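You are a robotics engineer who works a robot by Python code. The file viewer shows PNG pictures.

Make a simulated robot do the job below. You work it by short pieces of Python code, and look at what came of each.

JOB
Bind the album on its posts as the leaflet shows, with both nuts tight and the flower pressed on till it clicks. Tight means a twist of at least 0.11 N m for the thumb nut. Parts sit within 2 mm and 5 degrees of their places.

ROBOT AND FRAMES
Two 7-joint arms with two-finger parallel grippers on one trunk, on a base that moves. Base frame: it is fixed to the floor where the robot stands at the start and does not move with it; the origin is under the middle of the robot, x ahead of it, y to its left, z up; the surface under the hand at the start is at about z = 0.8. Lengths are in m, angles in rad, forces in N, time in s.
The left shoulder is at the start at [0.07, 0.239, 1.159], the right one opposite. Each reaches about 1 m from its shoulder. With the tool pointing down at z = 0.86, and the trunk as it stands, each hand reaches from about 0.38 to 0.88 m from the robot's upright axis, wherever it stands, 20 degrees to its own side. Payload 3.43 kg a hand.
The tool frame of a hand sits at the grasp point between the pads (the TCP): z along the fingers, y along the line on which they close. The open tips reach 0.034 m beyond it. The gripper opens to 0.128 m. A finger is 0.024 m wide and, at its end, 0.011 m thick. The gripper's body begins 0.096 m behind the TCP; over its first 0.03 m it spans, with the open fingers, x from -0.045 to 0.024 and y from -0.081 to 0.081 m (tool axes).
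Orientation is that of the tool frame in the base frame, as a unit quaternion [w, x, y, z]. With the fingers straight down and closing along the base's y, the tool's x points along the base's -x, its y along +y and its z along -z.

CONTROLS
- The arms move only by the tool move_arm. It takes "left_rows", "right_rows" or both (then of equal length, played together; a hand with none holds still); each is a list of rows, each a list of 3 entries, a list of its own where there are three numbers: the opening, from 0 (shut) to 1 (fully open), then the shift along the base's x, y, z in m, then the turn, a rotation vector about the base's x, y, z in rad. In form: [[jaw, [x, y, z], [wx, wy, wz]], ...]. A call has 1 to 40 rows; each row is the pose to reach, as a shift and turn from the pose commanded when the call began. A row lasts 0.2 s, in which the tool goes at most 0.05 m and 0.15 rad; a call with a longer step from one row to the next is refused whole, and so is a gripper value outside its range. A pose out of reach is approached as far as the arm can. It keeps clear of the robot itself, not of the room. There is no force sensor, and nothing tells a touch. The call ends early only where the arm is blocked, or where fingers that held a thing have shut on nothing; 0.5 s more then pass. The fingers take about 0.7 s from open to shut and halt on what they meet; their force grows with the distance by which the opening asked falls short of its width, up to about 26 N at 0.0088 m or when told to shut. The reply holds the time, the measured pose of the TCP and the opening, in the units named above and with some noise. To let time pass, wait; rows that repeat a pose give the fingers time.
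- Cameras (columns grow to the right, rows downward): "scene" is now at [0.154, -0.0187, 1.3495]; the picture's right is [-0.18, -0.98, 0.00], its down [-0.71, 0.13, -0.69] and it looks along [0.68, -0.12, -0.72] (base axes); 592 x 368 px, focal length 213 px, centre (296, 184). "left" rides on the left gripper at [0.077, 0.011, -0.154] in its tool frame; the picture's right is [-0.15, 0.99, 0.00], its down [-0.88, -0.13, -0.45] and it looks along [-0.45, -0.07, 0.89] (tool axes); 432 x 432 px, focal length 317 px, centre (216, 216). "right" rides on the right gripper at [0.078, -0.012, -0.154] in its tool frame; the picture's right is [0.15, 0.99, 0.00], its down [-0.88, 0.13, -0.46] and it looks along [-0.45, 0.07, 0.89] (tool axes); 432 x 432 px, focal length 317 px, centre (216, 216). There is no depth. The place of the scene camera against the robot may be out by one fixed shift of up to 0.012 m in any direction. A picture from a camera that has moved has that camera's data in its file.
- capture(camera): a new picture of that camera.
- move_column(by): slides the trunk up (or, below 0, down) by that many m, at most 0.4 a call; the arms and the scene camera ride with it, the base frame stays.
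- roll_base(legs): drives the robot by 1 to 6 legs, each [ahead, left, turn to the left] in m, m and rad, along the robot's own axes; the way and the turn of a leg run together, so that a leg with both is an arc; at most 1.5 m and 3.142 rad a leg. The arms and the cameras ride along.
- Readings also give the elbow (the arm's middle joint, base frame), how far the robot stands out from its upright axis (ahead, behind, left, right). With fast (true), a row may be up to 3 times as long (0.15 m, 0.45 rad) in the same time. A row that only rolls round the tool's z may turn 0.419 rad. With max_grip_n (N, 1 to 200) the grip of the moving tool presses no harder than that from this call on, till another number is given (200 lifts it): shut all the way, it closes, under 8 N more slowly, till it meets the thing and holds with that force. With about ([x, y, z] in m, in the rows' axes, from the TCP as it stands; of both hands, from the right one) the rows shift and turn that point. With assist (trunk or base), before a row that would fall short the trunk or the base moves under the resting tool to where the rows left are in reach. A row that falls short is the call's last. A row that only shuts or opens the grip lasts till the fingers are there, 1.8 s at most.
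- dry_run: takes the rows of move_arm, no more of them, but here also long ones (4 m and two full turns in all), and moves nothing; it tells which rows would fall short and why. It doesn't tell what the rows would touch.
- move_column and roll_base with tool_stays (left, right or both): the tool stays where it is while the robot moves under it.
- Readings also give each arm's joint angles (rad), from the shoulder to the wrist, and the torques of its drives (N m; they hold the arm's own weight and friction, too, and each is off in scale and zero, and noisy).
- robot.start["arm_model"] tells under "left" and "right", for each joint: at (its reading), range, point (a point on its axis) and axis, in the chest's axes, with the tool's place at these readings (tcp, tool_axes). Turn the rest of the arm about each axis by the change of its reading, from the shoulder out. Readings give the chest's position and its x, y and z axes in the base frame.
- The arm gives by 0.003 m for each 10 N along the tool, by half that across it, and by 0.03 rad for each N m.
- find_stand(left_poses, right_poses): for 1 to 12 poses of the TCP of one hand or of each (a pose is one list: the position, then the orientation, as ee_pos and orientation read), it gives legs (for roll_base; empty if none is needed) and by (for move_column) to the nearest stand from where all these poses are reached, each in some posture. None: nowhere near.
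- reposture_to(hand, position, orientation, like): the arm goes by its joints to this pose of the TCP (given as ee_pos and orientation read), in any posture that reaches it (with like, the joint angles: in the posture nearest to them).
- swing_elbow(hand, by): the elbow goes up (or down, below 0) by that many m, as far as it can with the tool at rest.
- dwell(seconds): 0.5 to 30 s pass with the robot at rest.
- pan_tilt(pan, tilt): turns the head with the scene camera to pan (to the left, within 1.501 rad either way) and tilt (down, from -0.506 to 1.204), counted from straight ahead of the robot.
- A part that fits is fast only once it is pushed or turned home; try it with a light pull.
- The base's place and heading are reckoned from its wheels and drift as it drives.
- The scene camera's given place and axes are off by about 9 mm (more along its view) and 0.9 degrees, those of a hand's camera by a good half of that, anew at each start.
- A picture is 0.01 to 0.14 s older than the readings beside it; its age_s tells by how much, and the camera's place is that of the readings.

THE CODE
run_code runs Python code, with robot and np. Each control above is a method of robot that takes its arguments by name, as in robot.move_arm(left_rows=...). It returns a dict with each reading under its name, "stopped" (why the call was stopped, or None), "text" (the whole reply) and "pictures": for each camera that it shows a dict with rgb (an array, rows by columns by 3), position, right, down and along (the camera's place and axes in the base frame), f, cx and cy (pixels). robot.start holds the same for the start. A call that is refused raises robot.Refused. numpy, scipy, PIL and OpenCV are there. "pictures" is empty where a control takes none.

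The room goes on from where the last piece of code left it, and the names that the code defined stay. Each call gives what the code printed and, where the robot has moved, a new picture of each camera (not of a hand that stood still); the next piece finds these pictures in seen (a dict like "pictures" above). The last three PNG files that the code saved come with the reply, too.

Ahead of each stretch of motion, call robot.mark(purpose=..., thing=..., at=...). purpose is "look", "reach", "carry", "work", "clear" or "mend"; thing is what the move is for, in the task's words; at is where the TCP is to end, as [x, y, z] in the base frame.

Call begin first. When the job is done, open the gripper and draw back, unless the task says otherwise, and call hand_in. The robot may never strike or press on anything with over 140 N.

Request:
begin()

```text
The code runs in /workdir/runs/start0.
time: 0.0
left_ee_pos: [0.5008, 0.1473, 1.1276]
left_orientation: [0.0, 0.0, 1.0, -0.001]
left_finger_gap: 0.1278
left_joint angles: [1.745, 0.592, -1.197, 1.974, -1.236, 1.936, -1.669]
left_joint torques: [21.16, -2.73, 7.2, -0.42, 0.01, 0.34, -0.18]
left_elbow: [0.4355, 0.4531, 1.2376]
right_ee_pos: [0.6128, -0.3518, 1.1312]
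right_orientation: [-0.001, 0.001, 1.0, 0.0]
right_finger_gap: 0.1278
right_joint angles: [1.744, 0.85, -1.253, 1.58, -1.443, 2.012, -2.363]
right_joint torques: [21.88, -2.22, 9.46, -2.36, 0.08, -0.04, 0.06]
right_elbow: [0.369, -0.5436, 1.2236]
trunk travel left (down, up): [-0.639, 0.301]
robot x, y, heading: [0.0031, 0.0026, 0.002]
stands out: [0.672, 0.299, 0.531, 0.624]
chest position: [0.005, -0.0, 1.1583]
chest axes: [[1.0, 0.0, -0.0042], [0.0, 1.0, 0.0006], [0.0042, -0.0006, 1.0]]
head pan, tilt: [-0.18, 0.805]
at 0 s; pictures: scene, right, left
```

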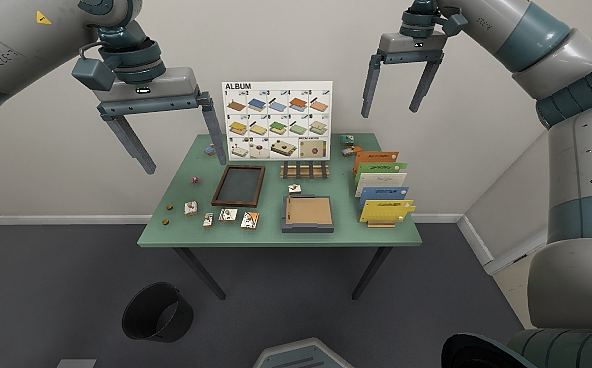

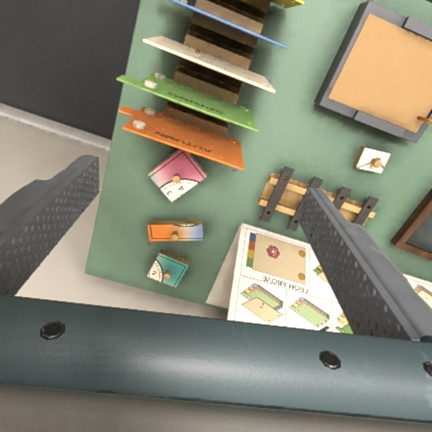

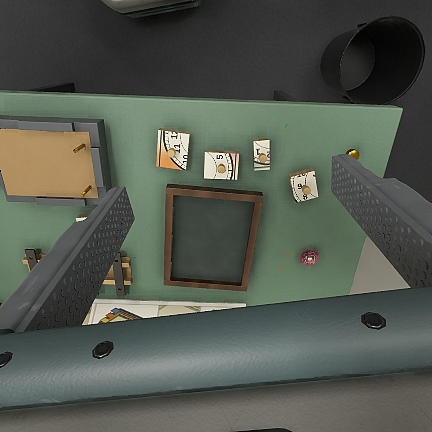

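```python
from PIL import Image
import cv2, os
print(robot.start.keys())
print(robot.start['text'])
P=robot.start['pictures']
for k,v in P.items():
    print(k,{a:(b if a!='rgb' else b.shape) for a,b in v.items()})
def crop(p,box,s,name):
    im=Image.fromarray(p['rgb'] if isinstance(p,dict) else p).crop(box)
    im=im.resize((int(im.width*s),int(im.height*s)),Image.LANCZOS); im.save(name)
crop(P['scene'],(210,70,350,170),8,'a.png')
crop(P['scene'],(130,120,430,260),5,'b.png')
print(robot.start['arm_model'])
```

```text
dict_keys(['stopped', 'text', 'time', 'left_ee_pos', 'left_orientation', 'left_finger_gap', 'left_joint angles', 'left_joint torques', 'left_elbow', 'right_ee_pos', 'right_orientation', 'right_finger_gap', 'right_joint angles', 'right_joint torques', 'right_elbow', 'trunk travel left (down, up)', 'robot x, y, heading', 'stands out', 'chest position', 'chest axes', 'head pan, tilt', 'pictures', 'arm_model'])
time: 0.0
left_ee_pos: [0.5008, 0.1473, 1.1276]
left_orientation: [0.0, 0.0, 1.0, -0.001]
left_finger_gap: 0.1278
left_joint angles: [1.745, 0.592, -1.197, 1.974, -1.236, 1.936, -1.669]
left_joint torques: [21.16, -2.73, 7.2, -0.42, 0.01, 0.34, -0.18]
left_elbow: [0.4355, 0.4531, 1.2376]
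right_ee_pos: [0.6128, -0.3518, 1.1312]
right_orientation: [-0.001, 0.001, 1.0, 0.0]
right_finger_gap: 0.1278
right_joint angles: [1.744, 0.85, -1.253, 1.58, -1.443, 2.012, -2.363]
right_joint torques: [21.88, -2.22, 9.46, -2.36, 0.08, -0.04, 0.06]
right_elbow: [0.369, -0.5436, 1.2236]
trunk travel left (down, up): [-0.639, 0.301]
robot x, y, heading: [0.0031, 0.0026, 0.002]
stands out: [0.672, 0.299, 0.531, 0.624]
chest position: [0.005, -0.0, 1.1583]
chest axes: [[1.0, 0.0, -0.0042], [0.0, 1.0, 0.0006], [0.0042, -0.0006, 1.0]]
head pan, tilt: [-0.18, 0.805]
scene {'position': array([ 0.154 , -0.0187,  1.3495]), 'right': array([-1.785e-01, -9.839e-01,  1.000e-04]), 'down': array([-0.7118,  0.129 , -0.6905]), 'along': array([ 0.6794, -0.1233, -0.7234]), 'f': 212.9, 'cx': 296.0, 'cy': 184.0, 'age_s': 0.025, 'rgb': (368, 592, 3)}
right {'position': array([ 0.5343, -0.3639,  1.2824]), 'right': array([-0.1468,  0.9892,  0.    ]), 'down': array([0.8814, 0.1308, 0.4539]), 'along': array([ 0.449 ,  0.0667, -0.8911]), 'f': 317.4, 'cx': 216.0, 'cy': 216.0, 'age_s': 0.023, 'rgb': (432, 432, 3)}
left {'position': array([0.424 , 0.1589, 1.2816]), 'right': array([ 1.460e-01,  9.893e-01, -7.000e-04]), 'down': array([ 0.8806, -0.1296,  0.4558]), 'along': array([ 0.4509, -0.0671, -0.89  ]), 'f': 317.4, 'cx': 216.0, 'cy': 216.0, 'age_s': 0.039, 'rgb': (432, 432, 3)}
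{'left': {'at': [1.74568, 0.59184, -1.19642, 1.97432, -1.23657, 1.93592, -1.66923], 'range': [[-1.15192, 2.96706], [-0.40143, 2.56563], [-2.56563, 2.56563], [0.03491, 2.51327], [-2.86234, 2.86234], [-2.00713, 2.00713], [-3.00197, 3.00197]], 'point': [[0.0651, 0.164, 0.0005], [0.0651, 0.2402, 0.0005], [0.17, 0.3119, 0.0194], [0.4295, 0.454, 0.0784], [0.4693, 0.3608, 0.1273], [0.4898, 0.1481, 0.2093], [0.4902, 0.1481, 0.1543]], 'axis': [[0.0, -1.0, 0.0006], [-0.1781, 0.0006, 0.984], [-0.8166, -0.558, -0.1474], [0.3665, -0.304, -0.8794], [-0.0895, 0.9292, -0.3585], [0.9951, 0.0987, 0.0075], [-0.0076, 0.0009, 1.0]], 'slides': [False, False, False, False, False, False, False], 'tcp': [0.4916, 0.1479, -0.0267], 'tool_axes': [[-1.0, -0.0003, -0.0076], [-0.0003, 1.0, -0.0009], [0.0076, -0.0009, -1.0]]}, 'right': {'at': [1.74323, 0.84945, -1.2535, 1.5797, -1.44339, 2.01167, -2.36352], 'range': [[-1.15192, 2.96706], [-0.40143, 2.56563], [-2.56563, 2.56563], [0.03491, 2.51327], [-2.86234, 2.86234], [-2.00713, 2.00713], [-3.00197, 3.00197]], 'point': [[0.0651, -0.1626, 0.0007], [0.0651, -0.2387, 0.0008], [0.1486, -0.3352, 0.0158], [0.3647, -0.5399, 0.0648], [0.4552, -0.4959, 0.1152], [0.6021, -0.3507, 0.2139], [0.6025, -0.3508, 0.1589]], 'axis': [[0.0, -1.0, 0.0006], [0.1758, -0.0006, -0.9844], [0.6501, -0.7509, 0.1166], [-0.3978, -0.2055, 0.8942], [0.6417, 0.6343, 0.4312], [-0.701, 0.7131, -0.0058], [0.0076, -0.0006, -1.0]], 'slides': [False, False, False, False, False, False, False], 'tcp': [0.6039, -0.3509, -0.0221], 'tool_axes': [[-1.0, 0.0012, -0.0076], [0.0012, 1.0, -0.0006], [0.0076, -0.0006, -1.0]]}}
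at 0 s; pictures: a.png, b.png
```

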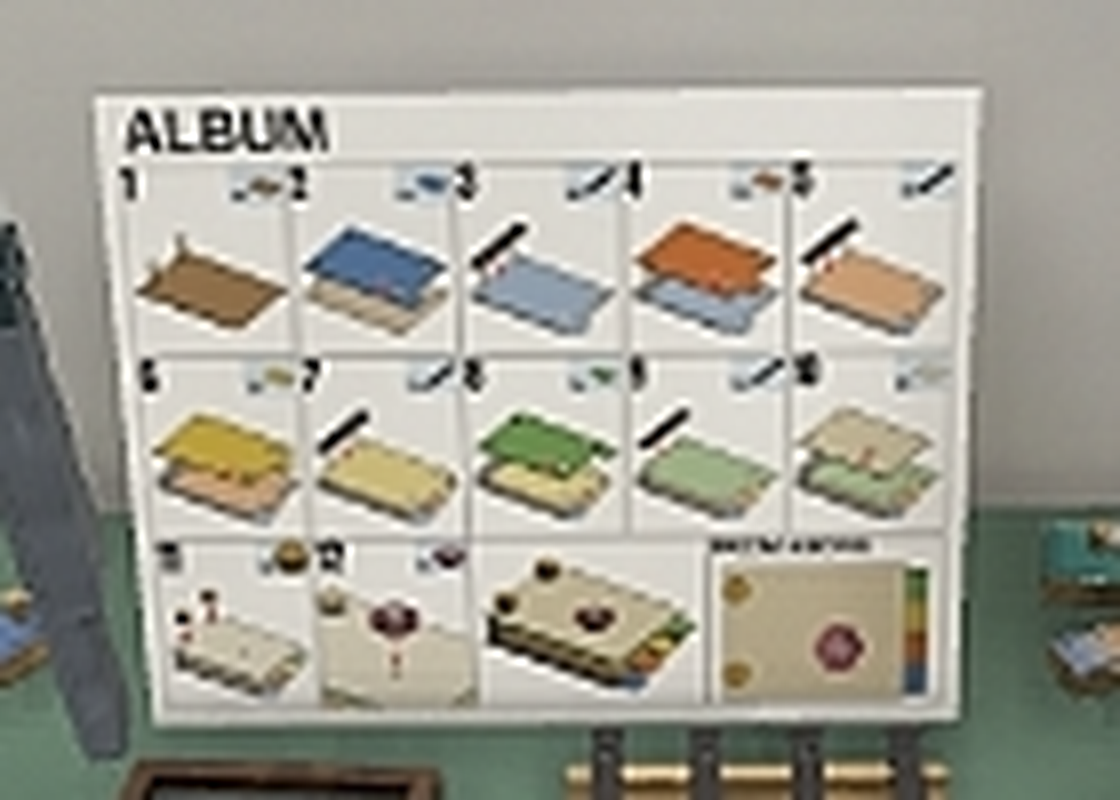

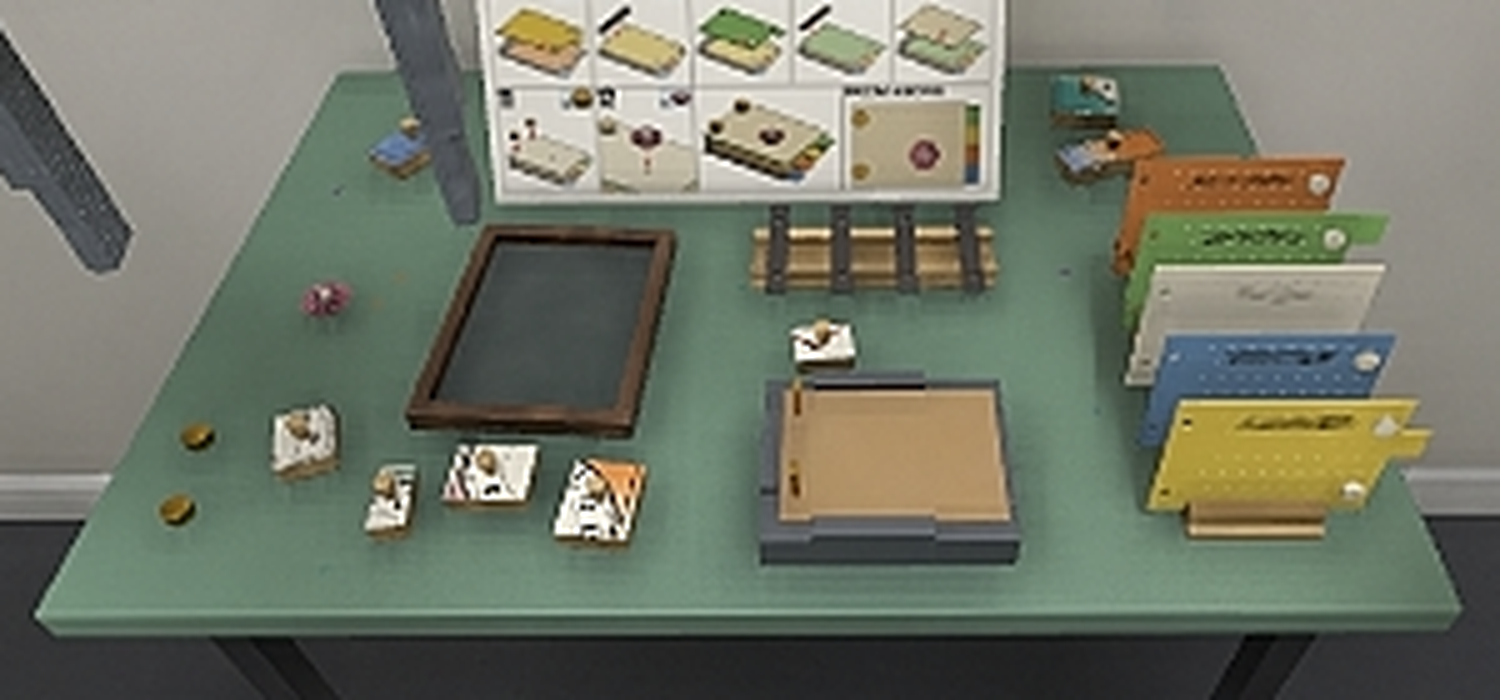

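```python
def cap(cam,n=4):
    ps=[robot.capture(camera=cam)['pictures'][cam] for _ in range(n)]
    p=dict(ps[-1]); p['rgb']=np.mean([q['rgb'].astype(float) for q in ps],0).round().astype(np.uint8)
    for k in ['position','right','down','along']:
        p[k]=np.mean([q[k] for q in ps],0)
    return p
S0=cap('scene',8);R0=cap('right',8);L0=cap('left',8)
crop(R0,(100,0,432,330),4,'a.png')
crop(L0,(0,80,216,330),5,'b.png')
crop(L0,(216,80,432,330),5,'c.png')
```

```text
at 0 s; pictures: a.png, b.png, c.png
```

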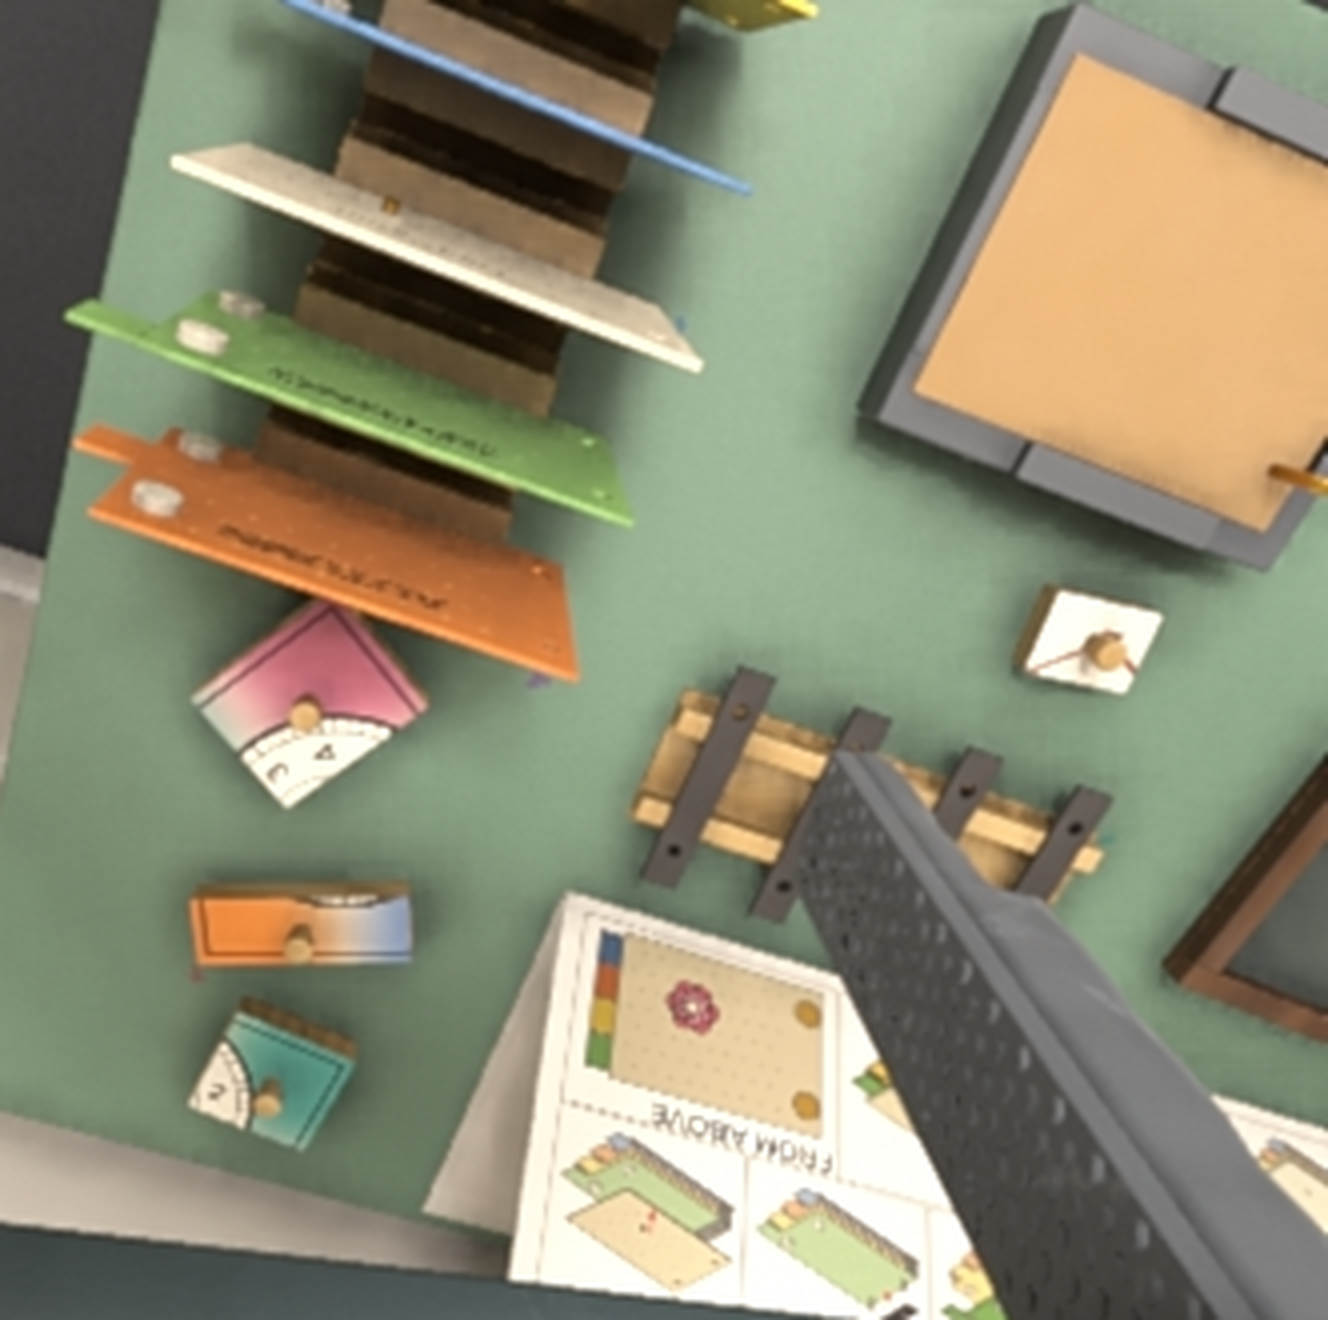

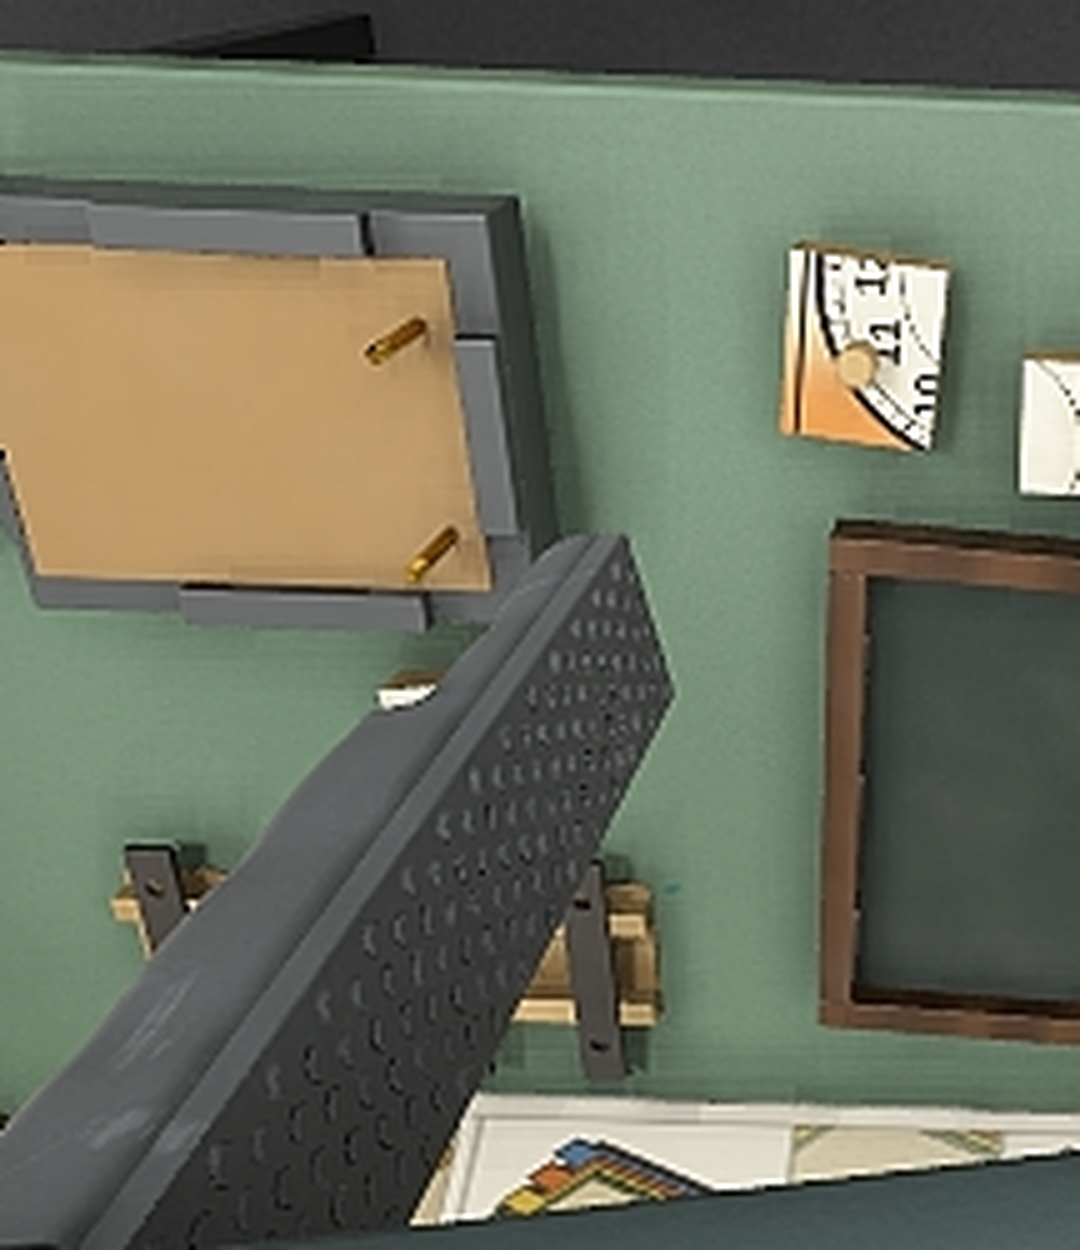

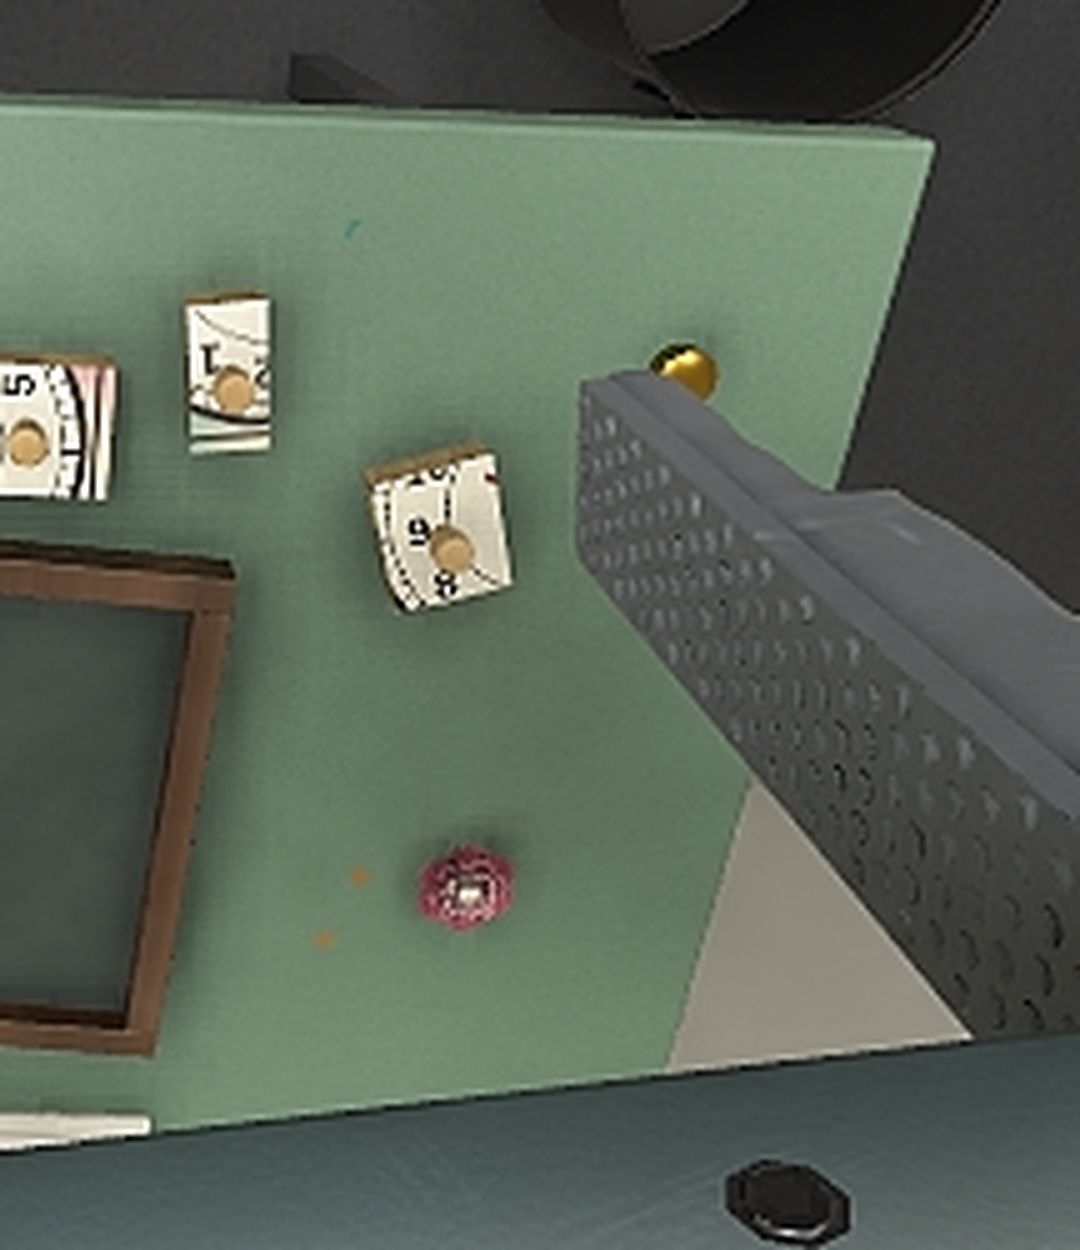

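```python
np.set_printoptions(precision=4,suppress=True,linewidth=150)
from scipy.spatial.transform import Rotation as Rot
def ray(p,u,v):
    d=p['along']+p['right']*(u-p['cx'])/p['f']+p['down']*(v-p['cy'])/p['f']
    return np.array(p['position']),d/np.linalg.norm(d)
def onz(p,u,v,z):
    o,d=ray(p,u,v); return o+d*(z-o[2])/d[2]
def onplane(p,u,v,p0,n):
    o,d=ray(p,u,v); return o+d*np.dot(np.array(p0)-o,n)/np.dot(d,n)
def proj(p,X):
    d=np.array(X)-p['position']; z=d@p['along']
    return np.stack([p['cx']+p['f']*(d@p['right'])/z,p['cy']+p['f']*(d@p['down'])/z],-1)
def tri(*obs):
    A=np.zeros((3,3));b=np.zeros(3);rs=[]
    for p,u,v in obs:
        o,d=ray(p,u,v);M=np.eye(3)-np.outer(d,d);A+=M;b+=M@o;rs.append((M,o))
    X=np.linalg.solve(A,b)
    return X,np.array([np.linalg.norm(M@(X-o)) for M,o in rs])
print('FL',tri((S0,287,197.6),(L0,98,198),(R0,416.25,133)))
print('FR',tri((S0,329,197.6),(L0,7,194.6),(R0,328.75,97.5)))
print('FL',tri((L0,98,198),(R0,416.25,133)))
print('FR',tri((L0,7,194.6),(R0,328.75,97.5)))
print('NR',tri((S0,332,224),(R0,370,13.75)))
print('NL',tri((S0,285.8,224),(L0,89,132)))
crop(S0,(340,140,430,240),12,'a.png')
crop(S0,(270,150,350,240),12,'b.png')
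crop(S0,(215,75,340,165),11,'c.png')
```

```text
FL (array([ 0.5963, -0.0632,  0.8185]), array([0.0063, 0.0065, 0.0042]))
FR (array([ 0.5692, -0.2012,  0.8197]), array([0.0031, 0.0047, 0.0055]))
FL (array([ 0.5963, -0.059 ,  0.8158]), array([0.0039, 0.0039]))
FR (array([ 0.5686, -0.2004,  0.8164]), array([0.0047, 0.0047]))
NR (array([ 0.4659, -0.1831,  0.8288]), array([0.0035, 0.0035]))
NL (array([ 0.5023, -0.0476,  0.8066]), array([0.0055, 0.0055]))
at 0 s; pictures: a.png, b.png, c.png
```

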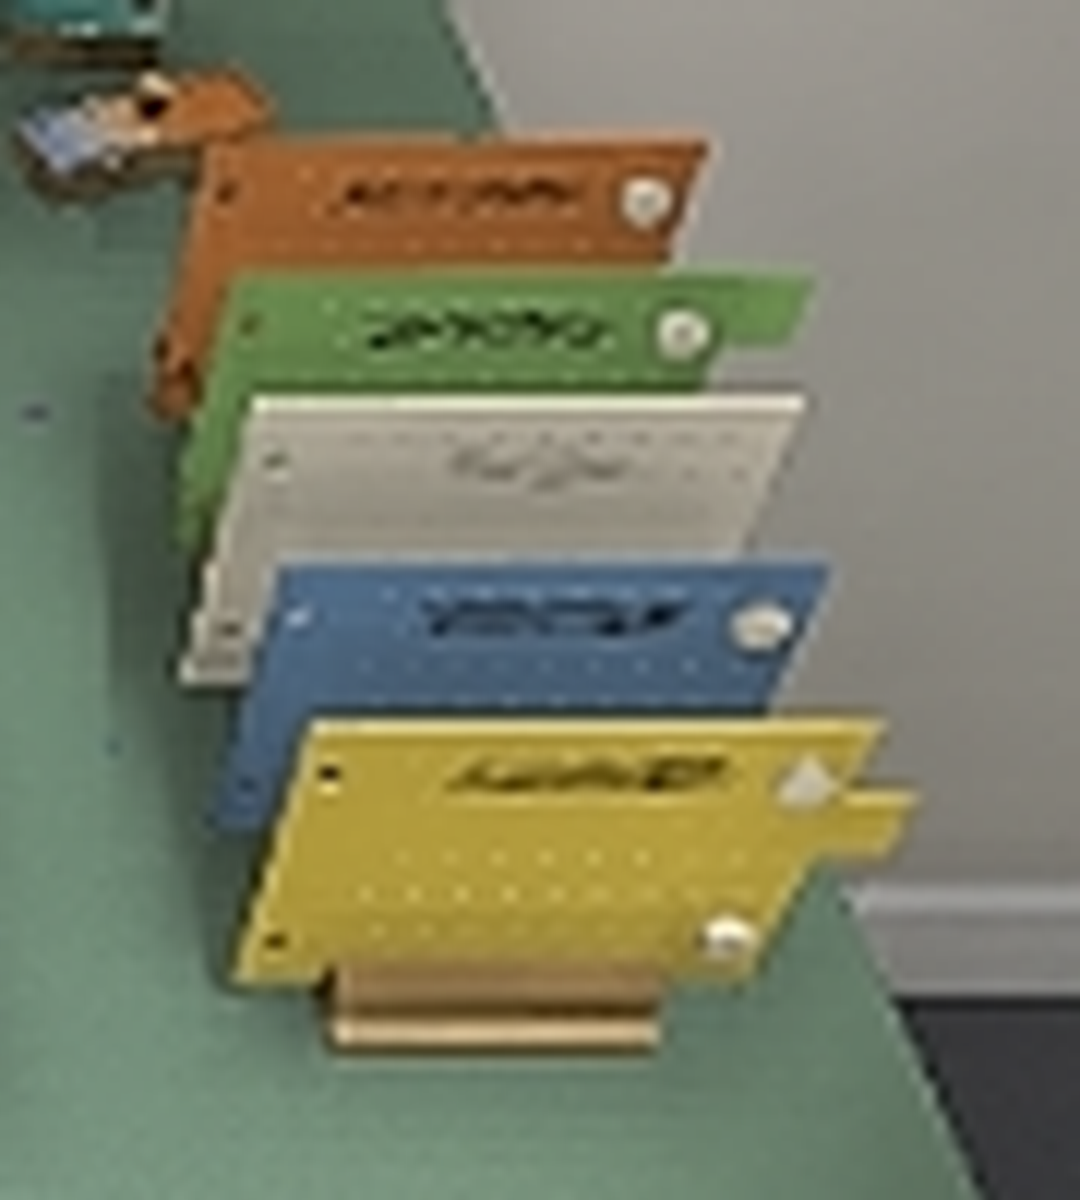

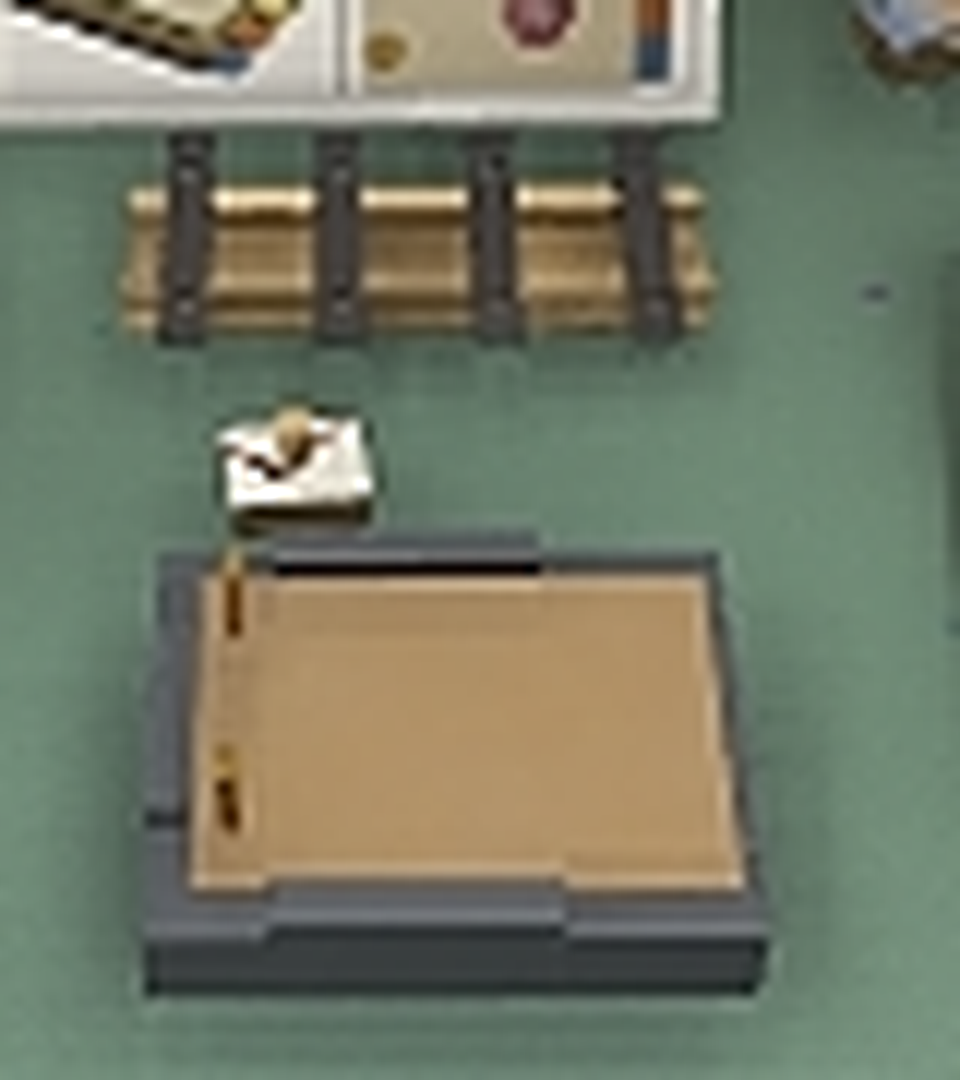

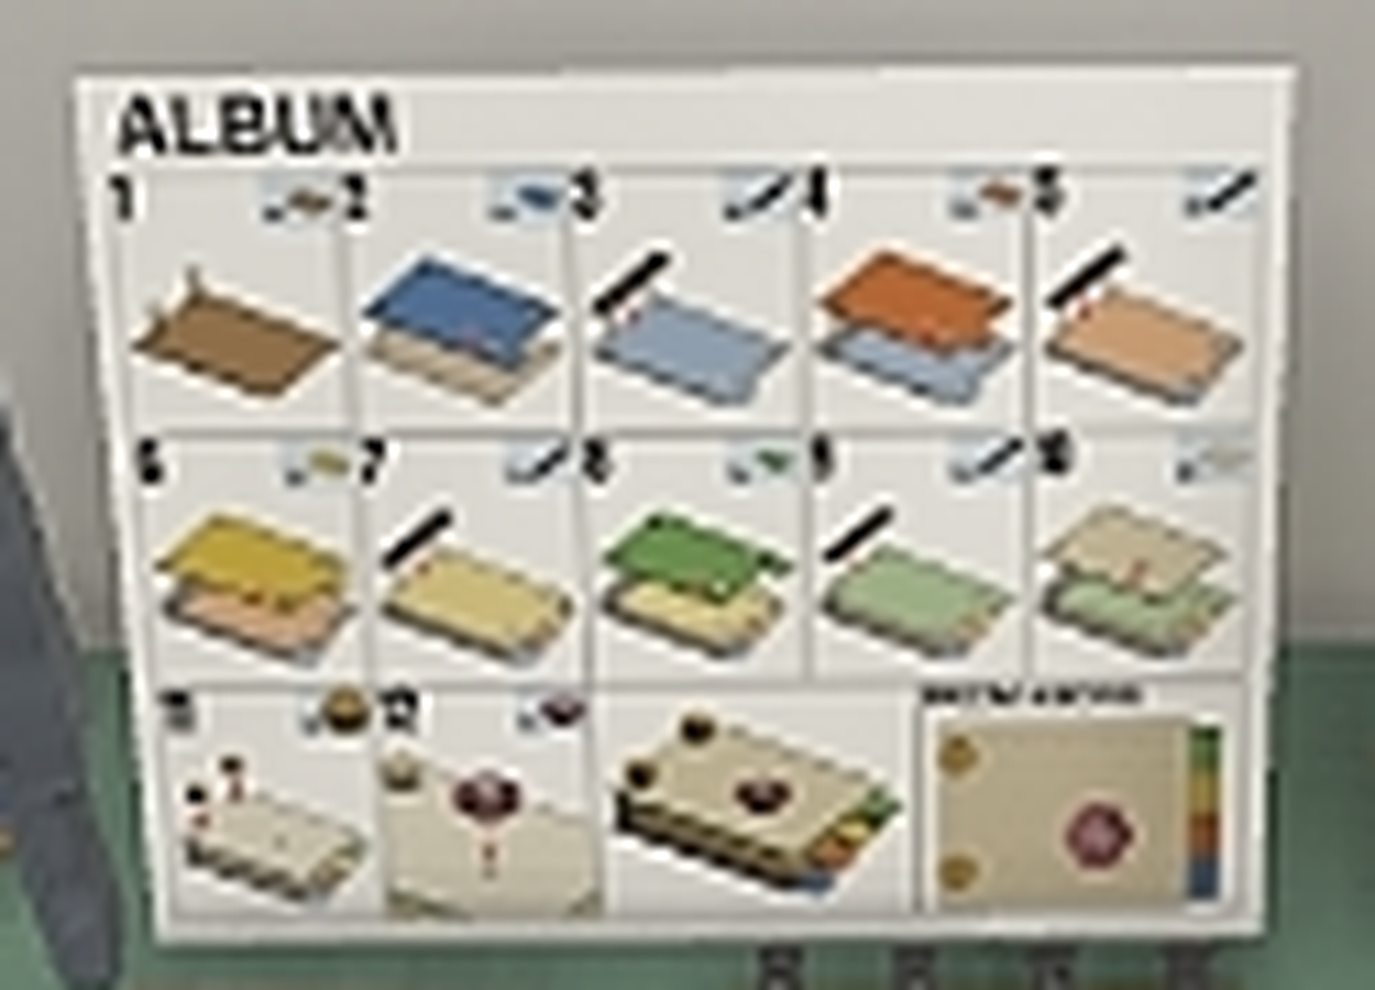

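```python
from scipy.optimize import least_squares
def adj(p,x):
    q=dict(p);R=Rot.from_rotvec(x[3:6]).as_matrix()
    q['position']=p['position']+x[:3]
    for k in['right','down','along']: q[k]=R@p[k]
    return q
obs={
'bcFL':dict(S=(286.9,197.9),L=(98,198),R=(416.25,133)),
'bcFR':dict(S=(328.8,197.9),L=(7,194.6),R=(328.75,97.5)),
'bcNR':dict(S=(332.3,224.1),R=(370,13.75)),
'bcNL':dict(S=(285.7,224.1),L=(89,132)),
'oTL':dict(S=(357.9,151.8),R=(244.25,169.5)),
'oTR':dict(S=(399.2,151.8),R=(122.5,128.25)),
'gTL':dict(S=(359.8,162.7),R=(258.25,130.5)),
'gTR':dict(S=(408.2,162.7),R=(116.5,79.25)),
'cTL':dict(S=(361,173.6),R=(275.5,91.75)),
'cTR':dict(S=(407.25,173.6),R=(143,40.25)),
'bTL':dict(S=(363.2,187.1),R=(287.5,47.5)),
'postFtop':dict(S=(289.5,196.5),L=(82.6,194.6),R=(None,None)),
'postFbot':dict(S=(289.5,202.7),L=(90.4,187.2),R=(418.5,118)),
'postNtop':dict(S=(288.7,212.6),L=(75,150.8)),
'postNbot':dict(S=(289.2,219),L=(83.6,145.4)),
'sp1n':dict(S=(285.5,175.5),L=(116.6,260.8),R=(368.9,207)),
'sp1f':dict(S=(286.2,164.5),L=(119.8,289)),
'sp4n':dict(S=(324.8,175.5),L=(30.8,257.6),R=(285,178)),
'sp4f':dict(S=(323.3,164.5),R=(268.5,212.5)),
'leafBR':dict(S=(330,160.2),R=(242,223.5)),
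'leafBL':dict(S=(229.3,160.5),L=(246,306)),
'frNL':dict(S=(211.6,202.6),L=(263.2,196)),
'frNR':dict(S=(256.6,204),L=(166.4,187)),
'frFR':dict(S=(265.2,166.2),L=(164,284.4),R=(393,244)),
'frFL':dict(S=(227,165.4),L=(246.6,291)),
'tabNL':dict(S=(137.2,242.6),L=(403,109.4)),
'flower':dict(S=(195,179.4),L=(309.6,258.4)),
'nutN':dict(S=(165.4,221.8),L=(353,155)),
}
cams={'S':S0,'L':L0,'R':R0}
names=list(obs)
for n in names: obs[n]={k:v for k,v in obs[n].items() if v[0] is not None}
X0=np.array([tri(*[(cams[k],*v) for k,v in obs[n].items()])[0] for n in names])
def res(x):
    cs={k:adj(cams[k],x[6*i:6*i+6]) for i,k in enumerate('SLR')}
    X=x[18:].reshape(-1,3);r=[]
    for n,Xi in zip(names,X):
        for k,v in obs[n].items(): r+=list((proj(cs[k],Xi)-v)/0.5)
    sig=np.array([.008]*3+[.01]*3+([.003]*3+[.006]*3)*2)
    return np.r_[r,x[:18]/sig]
s=least_squares(res,np.r_[np.zeros(18),X0.ravel()],loss='soft_l1')
print(s.x[:18].reshape(3,6),np.sqrt(np.mean(s.fun**2)))
X=dict(zip(names,s.x[18:].reshape(-1,3)))
for n in names: print(n,X[n])
Sa,La,Ra=[adj(cams[k],s.x[6*i:6*i+6]) for i,k in enumerate('SLR')]
d=lambda a,b:(np.linalg.norm(X[a]-X[b]),X[a]-X[b])
for a,b in [('bcFL','bcFR'),('bcFL','bcNL'),('bcFR','bcNR'),('oTL','oTR'),('gTL','gTR'),('cTL','cTR'),('postFbot','postNbot'),('postFtop','postFbot'),('sp1n','sp1f')]: print(a,b,d(a,b))
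```

```text
[[-0.0308  0.0096  0.0317  0.0079 -0.0052 -0.0053]
 [-0.0004 -0.0022 -0.0014 -0.0035  0.0064 -0.0027]
 [ 0.0018  0.0009  0.0002  0.0023 -0.0044  0.0026]] 0.6317965457763034
bcFL [ 0.5948 -0.0603  0.8197]
bcFR [ 0.5673 -0.2006  0.82  ]
bcNR [ 0.4654 -0.1806  0.8198]
bcNL [ 0.4929 -0.041   0.8183]
oTL [ 0.647  -0.3135  0.9412]
oTR [ 0.6217 -0.45    0.9396]
gTL [ 0.6043 -0.3052  0.9305]
gTR [ 0.5754 -0.4595  0.9292]
cTL [ 0.5633 -0.2942  0.922 ]
cTR [ 0.5362 -0.4358  0.9215]
bTL [ 0.5203 -0.2887  0.9057]
postFtop [ 0.5746 -0.067   0.8495]
postFbot [ 0.5747 -0.0661  0.8195]
postNtop [ 0.5096 -0.054   0.852 ]
postNbot [ 0.5104 -0.0553  0.818 ]
sp1n [ 0.7256 -0.074   0.8024]
sp1f [ 0.7903 -0.0873  0.8013]
sp4n [ 0.6963 -0.2261  0.8023]
sp4f [ 0.7614 -0.238   0.801 ]
leafBR [ 0.7936 -0.277   0.792 ]
leafBL [0.8745 0.1474 0.7934]
frNL [0.6357 0.1997 0.8053]
frNR [0.5977 0.0472 0.8045]
frFR [ 0.7923 -0.0015  0.7997]
frFL [0.825  0.1526 0.8074]
tabNL [0.5353 0.4197 0.7841]
flower [0.7714 0.273  0.802 ]
nutN [0.5914 0.3449 0.7949]
bcFL bcFR (np.float64(0.14295186233084475), array([ 0.0275,  0.1403, -0.0003]))
bcFL bcNL (np.float64(0.10373821517002528), array([ 0.1019, -0.0193,  0.0014]))
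bcFR bcNR (np.float64(0.10391965512303948), array([ 0.102 , -0.02  ,  0.0001]))
oTL oTR (np.float64(0.1388099848956216), array([0.0253, 0.1365, 0.0016]))
gTL gTR (np.float64(0.15694728841947453), array([0.0289, 0.1543, 0.0013]))
cTL cTR (np.float64(0.14416351973731464), array([0.0271, 0.1416, 0.0006]))
postFbot postNbot (np.float64(0.06521833452304532), array([ 0.0643, -0.0108,  0.0016]))
postFtop postFbot (np.float64(0.030009702468933013), array([-0.0001, -0.0008,  0.03  ]))
sp1n sp1f (np.float64(0.06608855079797568), array([-0.0647,  0.0133,  0.0011]))
at 0 s; pictures: none, as the robot has not moved
```

```python
AM=robot.start['arm_model']
chest_p=np.array(robot.start['chest position']);chest_R=np.array(robot.start['chest axes']).T
def fk(h,q,pts=False,dz=0):
    m=AM[h];R=np.eye(3);t=np.zeros(3);ps=[]
    for i in range(7):
        a=np.array(m['axis'][i]);a=a/np.linalg.norm(a);p=np.array(m['point'][i])
        ps.append(R@p+t)
        Ri=Rot.from_rotvec(a*(q[i]-m['at'][i])).as_matrix()
        t=R@(p-Ri@p)+t;R=R@Ri
    c=chest_p+[0,0,dz]
    P_=chest_R@(R@np.array(m['tcp'])+t)+c;Rt=chest_R@R@np.array(m['tool_axes']).T
    if pts: return P_,Rt,np.array(ps)@chest_R.T+c
    return P_,Rt
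def q2R(q): return Rot.from_quat([q[1],q[2],q[3],q[0]]).as_matrix()
def R2q(R):
    x,y,z,w=Rot.from_matrix(R).as_quat();return [float(w),float(x),float(y),float(z)]
for h in['left','right']: print(fk(h,robot.start[h+'_joint angles'],True))
def ik(h,p,R,q0,w=0.01,dz=0):
    rg=np.array(AM[h]['range']);mid=rg.mean(1);hw=(rg[:,1]-rg[:,0])/2
    def f(q):
        P_,Rt=fk(h,q,dz=dz)
        return np.r_[(P_-p)*10,Rot.from_matrix(Rt@R.T).as_rotvec()*2,w*((q-mid)/hw)**3,0.002*(q-q0)]
    s=least_squares(f,np.clip(q0,rg[:,0]+1e-3,rg[:,1]-1e-3),bounds=(rg[:,0],rg[:,1]))
    return s.x,np.linalg.norm(s.fun[:6])
th=-0.19
U=np.array([np.cos(th),np.sin(th),0]);V=np.array([-np.sin(th),np.cos(th),0]);Z=np.array([0,0,1.])
TB=np.c_[U,V,Z]
T=lambda u,v,z:TB@np.array([u,v,z])
tt=lambda p:np.array(p)@TB
def RX(x,z):
    z=np.array(z,float);z/=np.linalg.norm(z);x=np.array(x,float);x=x-z*(x@z);x/=np.linalg.norm(x);return np.c_[x,np.cross(z,x),z]
for n in names: print(n,tt(X[n]))
print('tabNR',tt(onz(Sa,422,241,.785)),'tabFR',tt(onz(Sa,374,133.5,.785)))
for uv in [(460,222),(492,274),(545,245),(100,224)]: print('floor',onz(Sa,*uv,0))
qL=np.array(robot.start['left_joint angles']);qR=np.array(robot.start['right_joint angles'])
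def show(lbl,h,p,R,q0=None):
    q,e=ik(h,p,R,(qL if h=='left' else qR) if q0 is None else q0);print(lbl,q.round(2),round(e,3),'elbow',fk(h,q,True)[2][3]);return q
show('L place x=v','left',T(.544,0,.86),RX(V,-Z))
show('L place x=-v','left',T(.544,0,.86),RX(-V,-Z))
show('L high x=v','left',T(.544,-.05,1.03),RX(V,-Z))
show('L spacer x=v','left',T(.76,-.09,.83),RX(V,-Z))
show('R top x=v','right',T(.565,-.28,.92),RX(V,-Z))
show('R top x=-v','right',T(.565,-.28,.92),RX(-V,-Z))
show('R side x=up','right',T(.565,-.335,.86),RX(Z,V))
show('R side far x=up','right',T(.695,-.335,.89),RX(Z,V))
show('R side present','right',T(.544,-.15,1.0),RX(U,V))
```

```text
(array([0.4964, 0.148 , 1.1292]), array([[-1.    , -0.0009,  0.0018],
       [-0.0008,  1.    ,  0.0001],
       [-0.0018,  0.0001, -1.    ]]), array([[0.0701, 0.164 , 1.1586],
       [0.0701, 0.2402, 1.1587],
       [0.1751, 0.3119, 1.1771],
       [0.4349, 0.454 , 1.2349],
       [0.475 , 0.3608, 1.2835],
       [0.496 , 0.148 , 1.3652],
       [0.4961, 0.1481, 1.3102]]))
(array([ 0.6086, -0.3511,  1.134 ]), array([[-1.    ,  0.0018,  0.0041],
       [ 0.0018,  1.    ,  0.0003],
       [-0.0041,  0.0003, -1.    ]]), array([[ 0.0701, -0.1626,  1.1586],
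       [ 0.0701, -0.2387,  1.1587],
       [ 0.1536, -0.3353,  1.1733],
       [ 0.3698, -0.5401,  1.2215],
       [ 0.4604, -0.4962,  1.2716],
       [ 0.6076, -0.3511,  1.37  ],
       [ 0.6079, -0.3511,  1.315 ]]))
bcFL [0.5955 0.0531 0.8197]
bcFR [ 0.595  -0.0898  0.82  ]
bcNR [ 0.4911 -0.0895  0.8198]
bcNL [0.4918 0.0528 0.8183]
oTL [ 0.6945 -0.1857  0.9412]
oTR [ 0.6955 -0.3245  0.9396]
gTL [ 0.651  -0.1856  0.9305]
gTR [ 0.6518 -0.3426  0.9292]
cTL [ 0.6087 -0.1826  0.922 ]
cTR [ 0.6088 -0.3267  0.9215]
bTL [ 0.5654 -0.1853  0.9057]
postFtop [0.5769 0.0428 0.8495]
postFbot [0.5768 0.0436 0.8195]
postNtop [0.5106 0.0432 0.852 ]
postNbot [0.5117 0.0421 0.818 ]
sp1n [0.7265 0.0644 0.8024]
sp1f [0.7925 0.0635 0.8013]
sp4n [ 0.7264 -0.0905  0.8023]
sp4f [ 0.7927 -0.0899  0.801 ]
leafBR [ 0.8316 -0.1222  0.792 ]
leafBL [0.8309 0.3099 0.7934]
frNL [0.5865 0.3161 0.8053]
frNR [0.5781 0.1592 0.8045]
frFR [0.7783 0.1482 0.7997]
frFL [0.7813 0.3056 0.8074]
tabNL [0.4464 0.5132 0.7841]
flower [0.7059 0.4138 0.802 ]
nutN [0.5156 0.4503 0.7949]
tabNR [ 0.4519 -0.3659  0.785 ] tabFR [ 1.0455 -0.366   0.785 ]
floor [ 0.7963 -1.3944  0.    ]
floor [ 0.413  -1.3172  0.    ]
floor [ 0.517  -1.8387  0.    ]
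floor [1.3005 1.3172 0.    ]
L place x=v [ 1.84 -0.03 -2.07  1.79 -1.57  1.03 -3.  ] 0.418 elbow [0.4867 0.2006 1.256 ]
L place x=-v [ 1.59  0.05 -1.76  1.61 -1.56  1.38 -0.2 ] 0.0 elbow [0.4995 0.2275 1.1596]
L high x=v [ 1.66 -0.04 -1.39  1.66 -1.57  1.73 -3.  ] 0.507 elbow [0.4943 0.189  1.204 ]
L spacer x=v [ 1.8  -0.35 -2.38  1.2  -1.57  0.64 -3.  ] 1.184 elbow [0.4604 0.0738 1.226 ]
R top x=v [ 1.63  1.18 -1.66  2.07 -1.56  1.54 -0.49] 0.0 elbow [ 0.2642 -0.6219  1.1678]
R top x=-v [ 2.26  0.91 -2.57  2.31 -1.81  1.1  -3.  ] 0.741 elbow [ 0.3017 -0.565   1.3151]
R side x=up [ 0.3   1.22 -0.69  1.33 -0.19  1.41 -2.  ] 0.0 elbow [ 0.1439 -0.6335  1.0061]
R side far x=up [ 0.84  0.99 -1.    0.81 -0.25  1.63 -1.88] 0.0 elbow [ 0.2742 -0.5814  0.9989]
R side present [ 2.12  1.25 -2.48  1.99 -2.86 -0.72 -3.  ] 1.376 elbow [ 0.2148 -0.639   1.2169]
at 0 s; pictures: none, as the robot has not moved
```

```python
r=robot.capture(camera='left');print(r['text']);print(r.keys())
rs=[robot.capture(camera='left') for _ in range(12)]
for k in ['left_ee_pos','left_orientation','left_finger_gap','left_joint angles','left_joint torques','robot x, y, heading','time']:
    if k in rs[0]:
        a=np.array([x[k] for x in rs]);print(k,a.mean(0),a.std(0))
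for k in ['position','along','right']:
    a=np.array([x['pictures']['left'][k] for x in rs]);print(k,a.mean(0),a.std(0))
q1=show('R side x=up','right',T(.565,-.335,.86),RX(Z,V))
show('R side pre','right',T(.565,-.40,.86),RX(Z,V),q1)
show('R side pre far','right',T(.695,-.40,.89),RX(Z,V),q1)
show('R side present','right',T(.53,-.22,1.03),RX(U,V),q1)
show('L take','left',T(.53,-.10,1.06),RX(-V,-Z))
show('L spacer1','left',T(.76,.064,.827),RX(-V,-Z))
show('L spacer4','left',T(.76,-.09,.827),RX(-V,-Z))
show('L spacer4 high','left',T(.76,-.09,.92),RX(-V,-Z))
crop(S0,(0,0,240,190),5,'a.png');crop(S0,(340,0,592,200),5,'b.png')
```

```text
taken
dict_keys(['stopped', 'text', 'taken', 'pictures'])
position [0.424  0.1589 1.2816] [0. 0. 0.]
along [ 0.4509 -0.0671 -0.89  ] [0. 0. 0.]
right [ 0.146   0.9893 -0.0007] [0. 0. 0.]
R side x=up [ 0.3   1.22 -0.69  1.33 -0.19  1.41 -2.  ] 0.0 elbow [ 0.1439 -0.6335  1.0061]
R side pre [ 0.29  1.2  -0.62  1.14 -0.23  1.6  -1.99] 0.0 elbow [ 0.1444 -0.6319  1.0021]
R side pre far [ 0.96  0.91 -1.1   0.4  -0.25  1.93 -1.94] 0.0 elbow [ 0.314  -0.5581  1.0067]
R side present [ 0.5   1.46 -0.77  1.93 -0.04  0.95 -0.26] 0.0 elbow [ 0.1253 -0.6616  1.1069]
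L take [ 1.97 -0.17 -1.69  1.4  -1.15  1.47 -0.24] 0.0 elbow [0.4555 0.136  1.3174]
L spacer1 [ 1.44 -0.29 -1.6   0.33 -1.62  1.45 -1.14] 0.001 elbow [0.4682 0.088  1.1043]
L spacer4 [ 1.42 -0.4  -1.57  0.46 -1.7   1.33 -0.89] 0.375 elbow [0.4472 0.0428 1.1005]
L spacer4 high [ 1.56 -0.4  -1.57  0.48 -1.59  1.44 -0.88] 0.34 elbow [0.4517 0.0428 1.1559]
at 0 s; pictures: a.png, b.png
```

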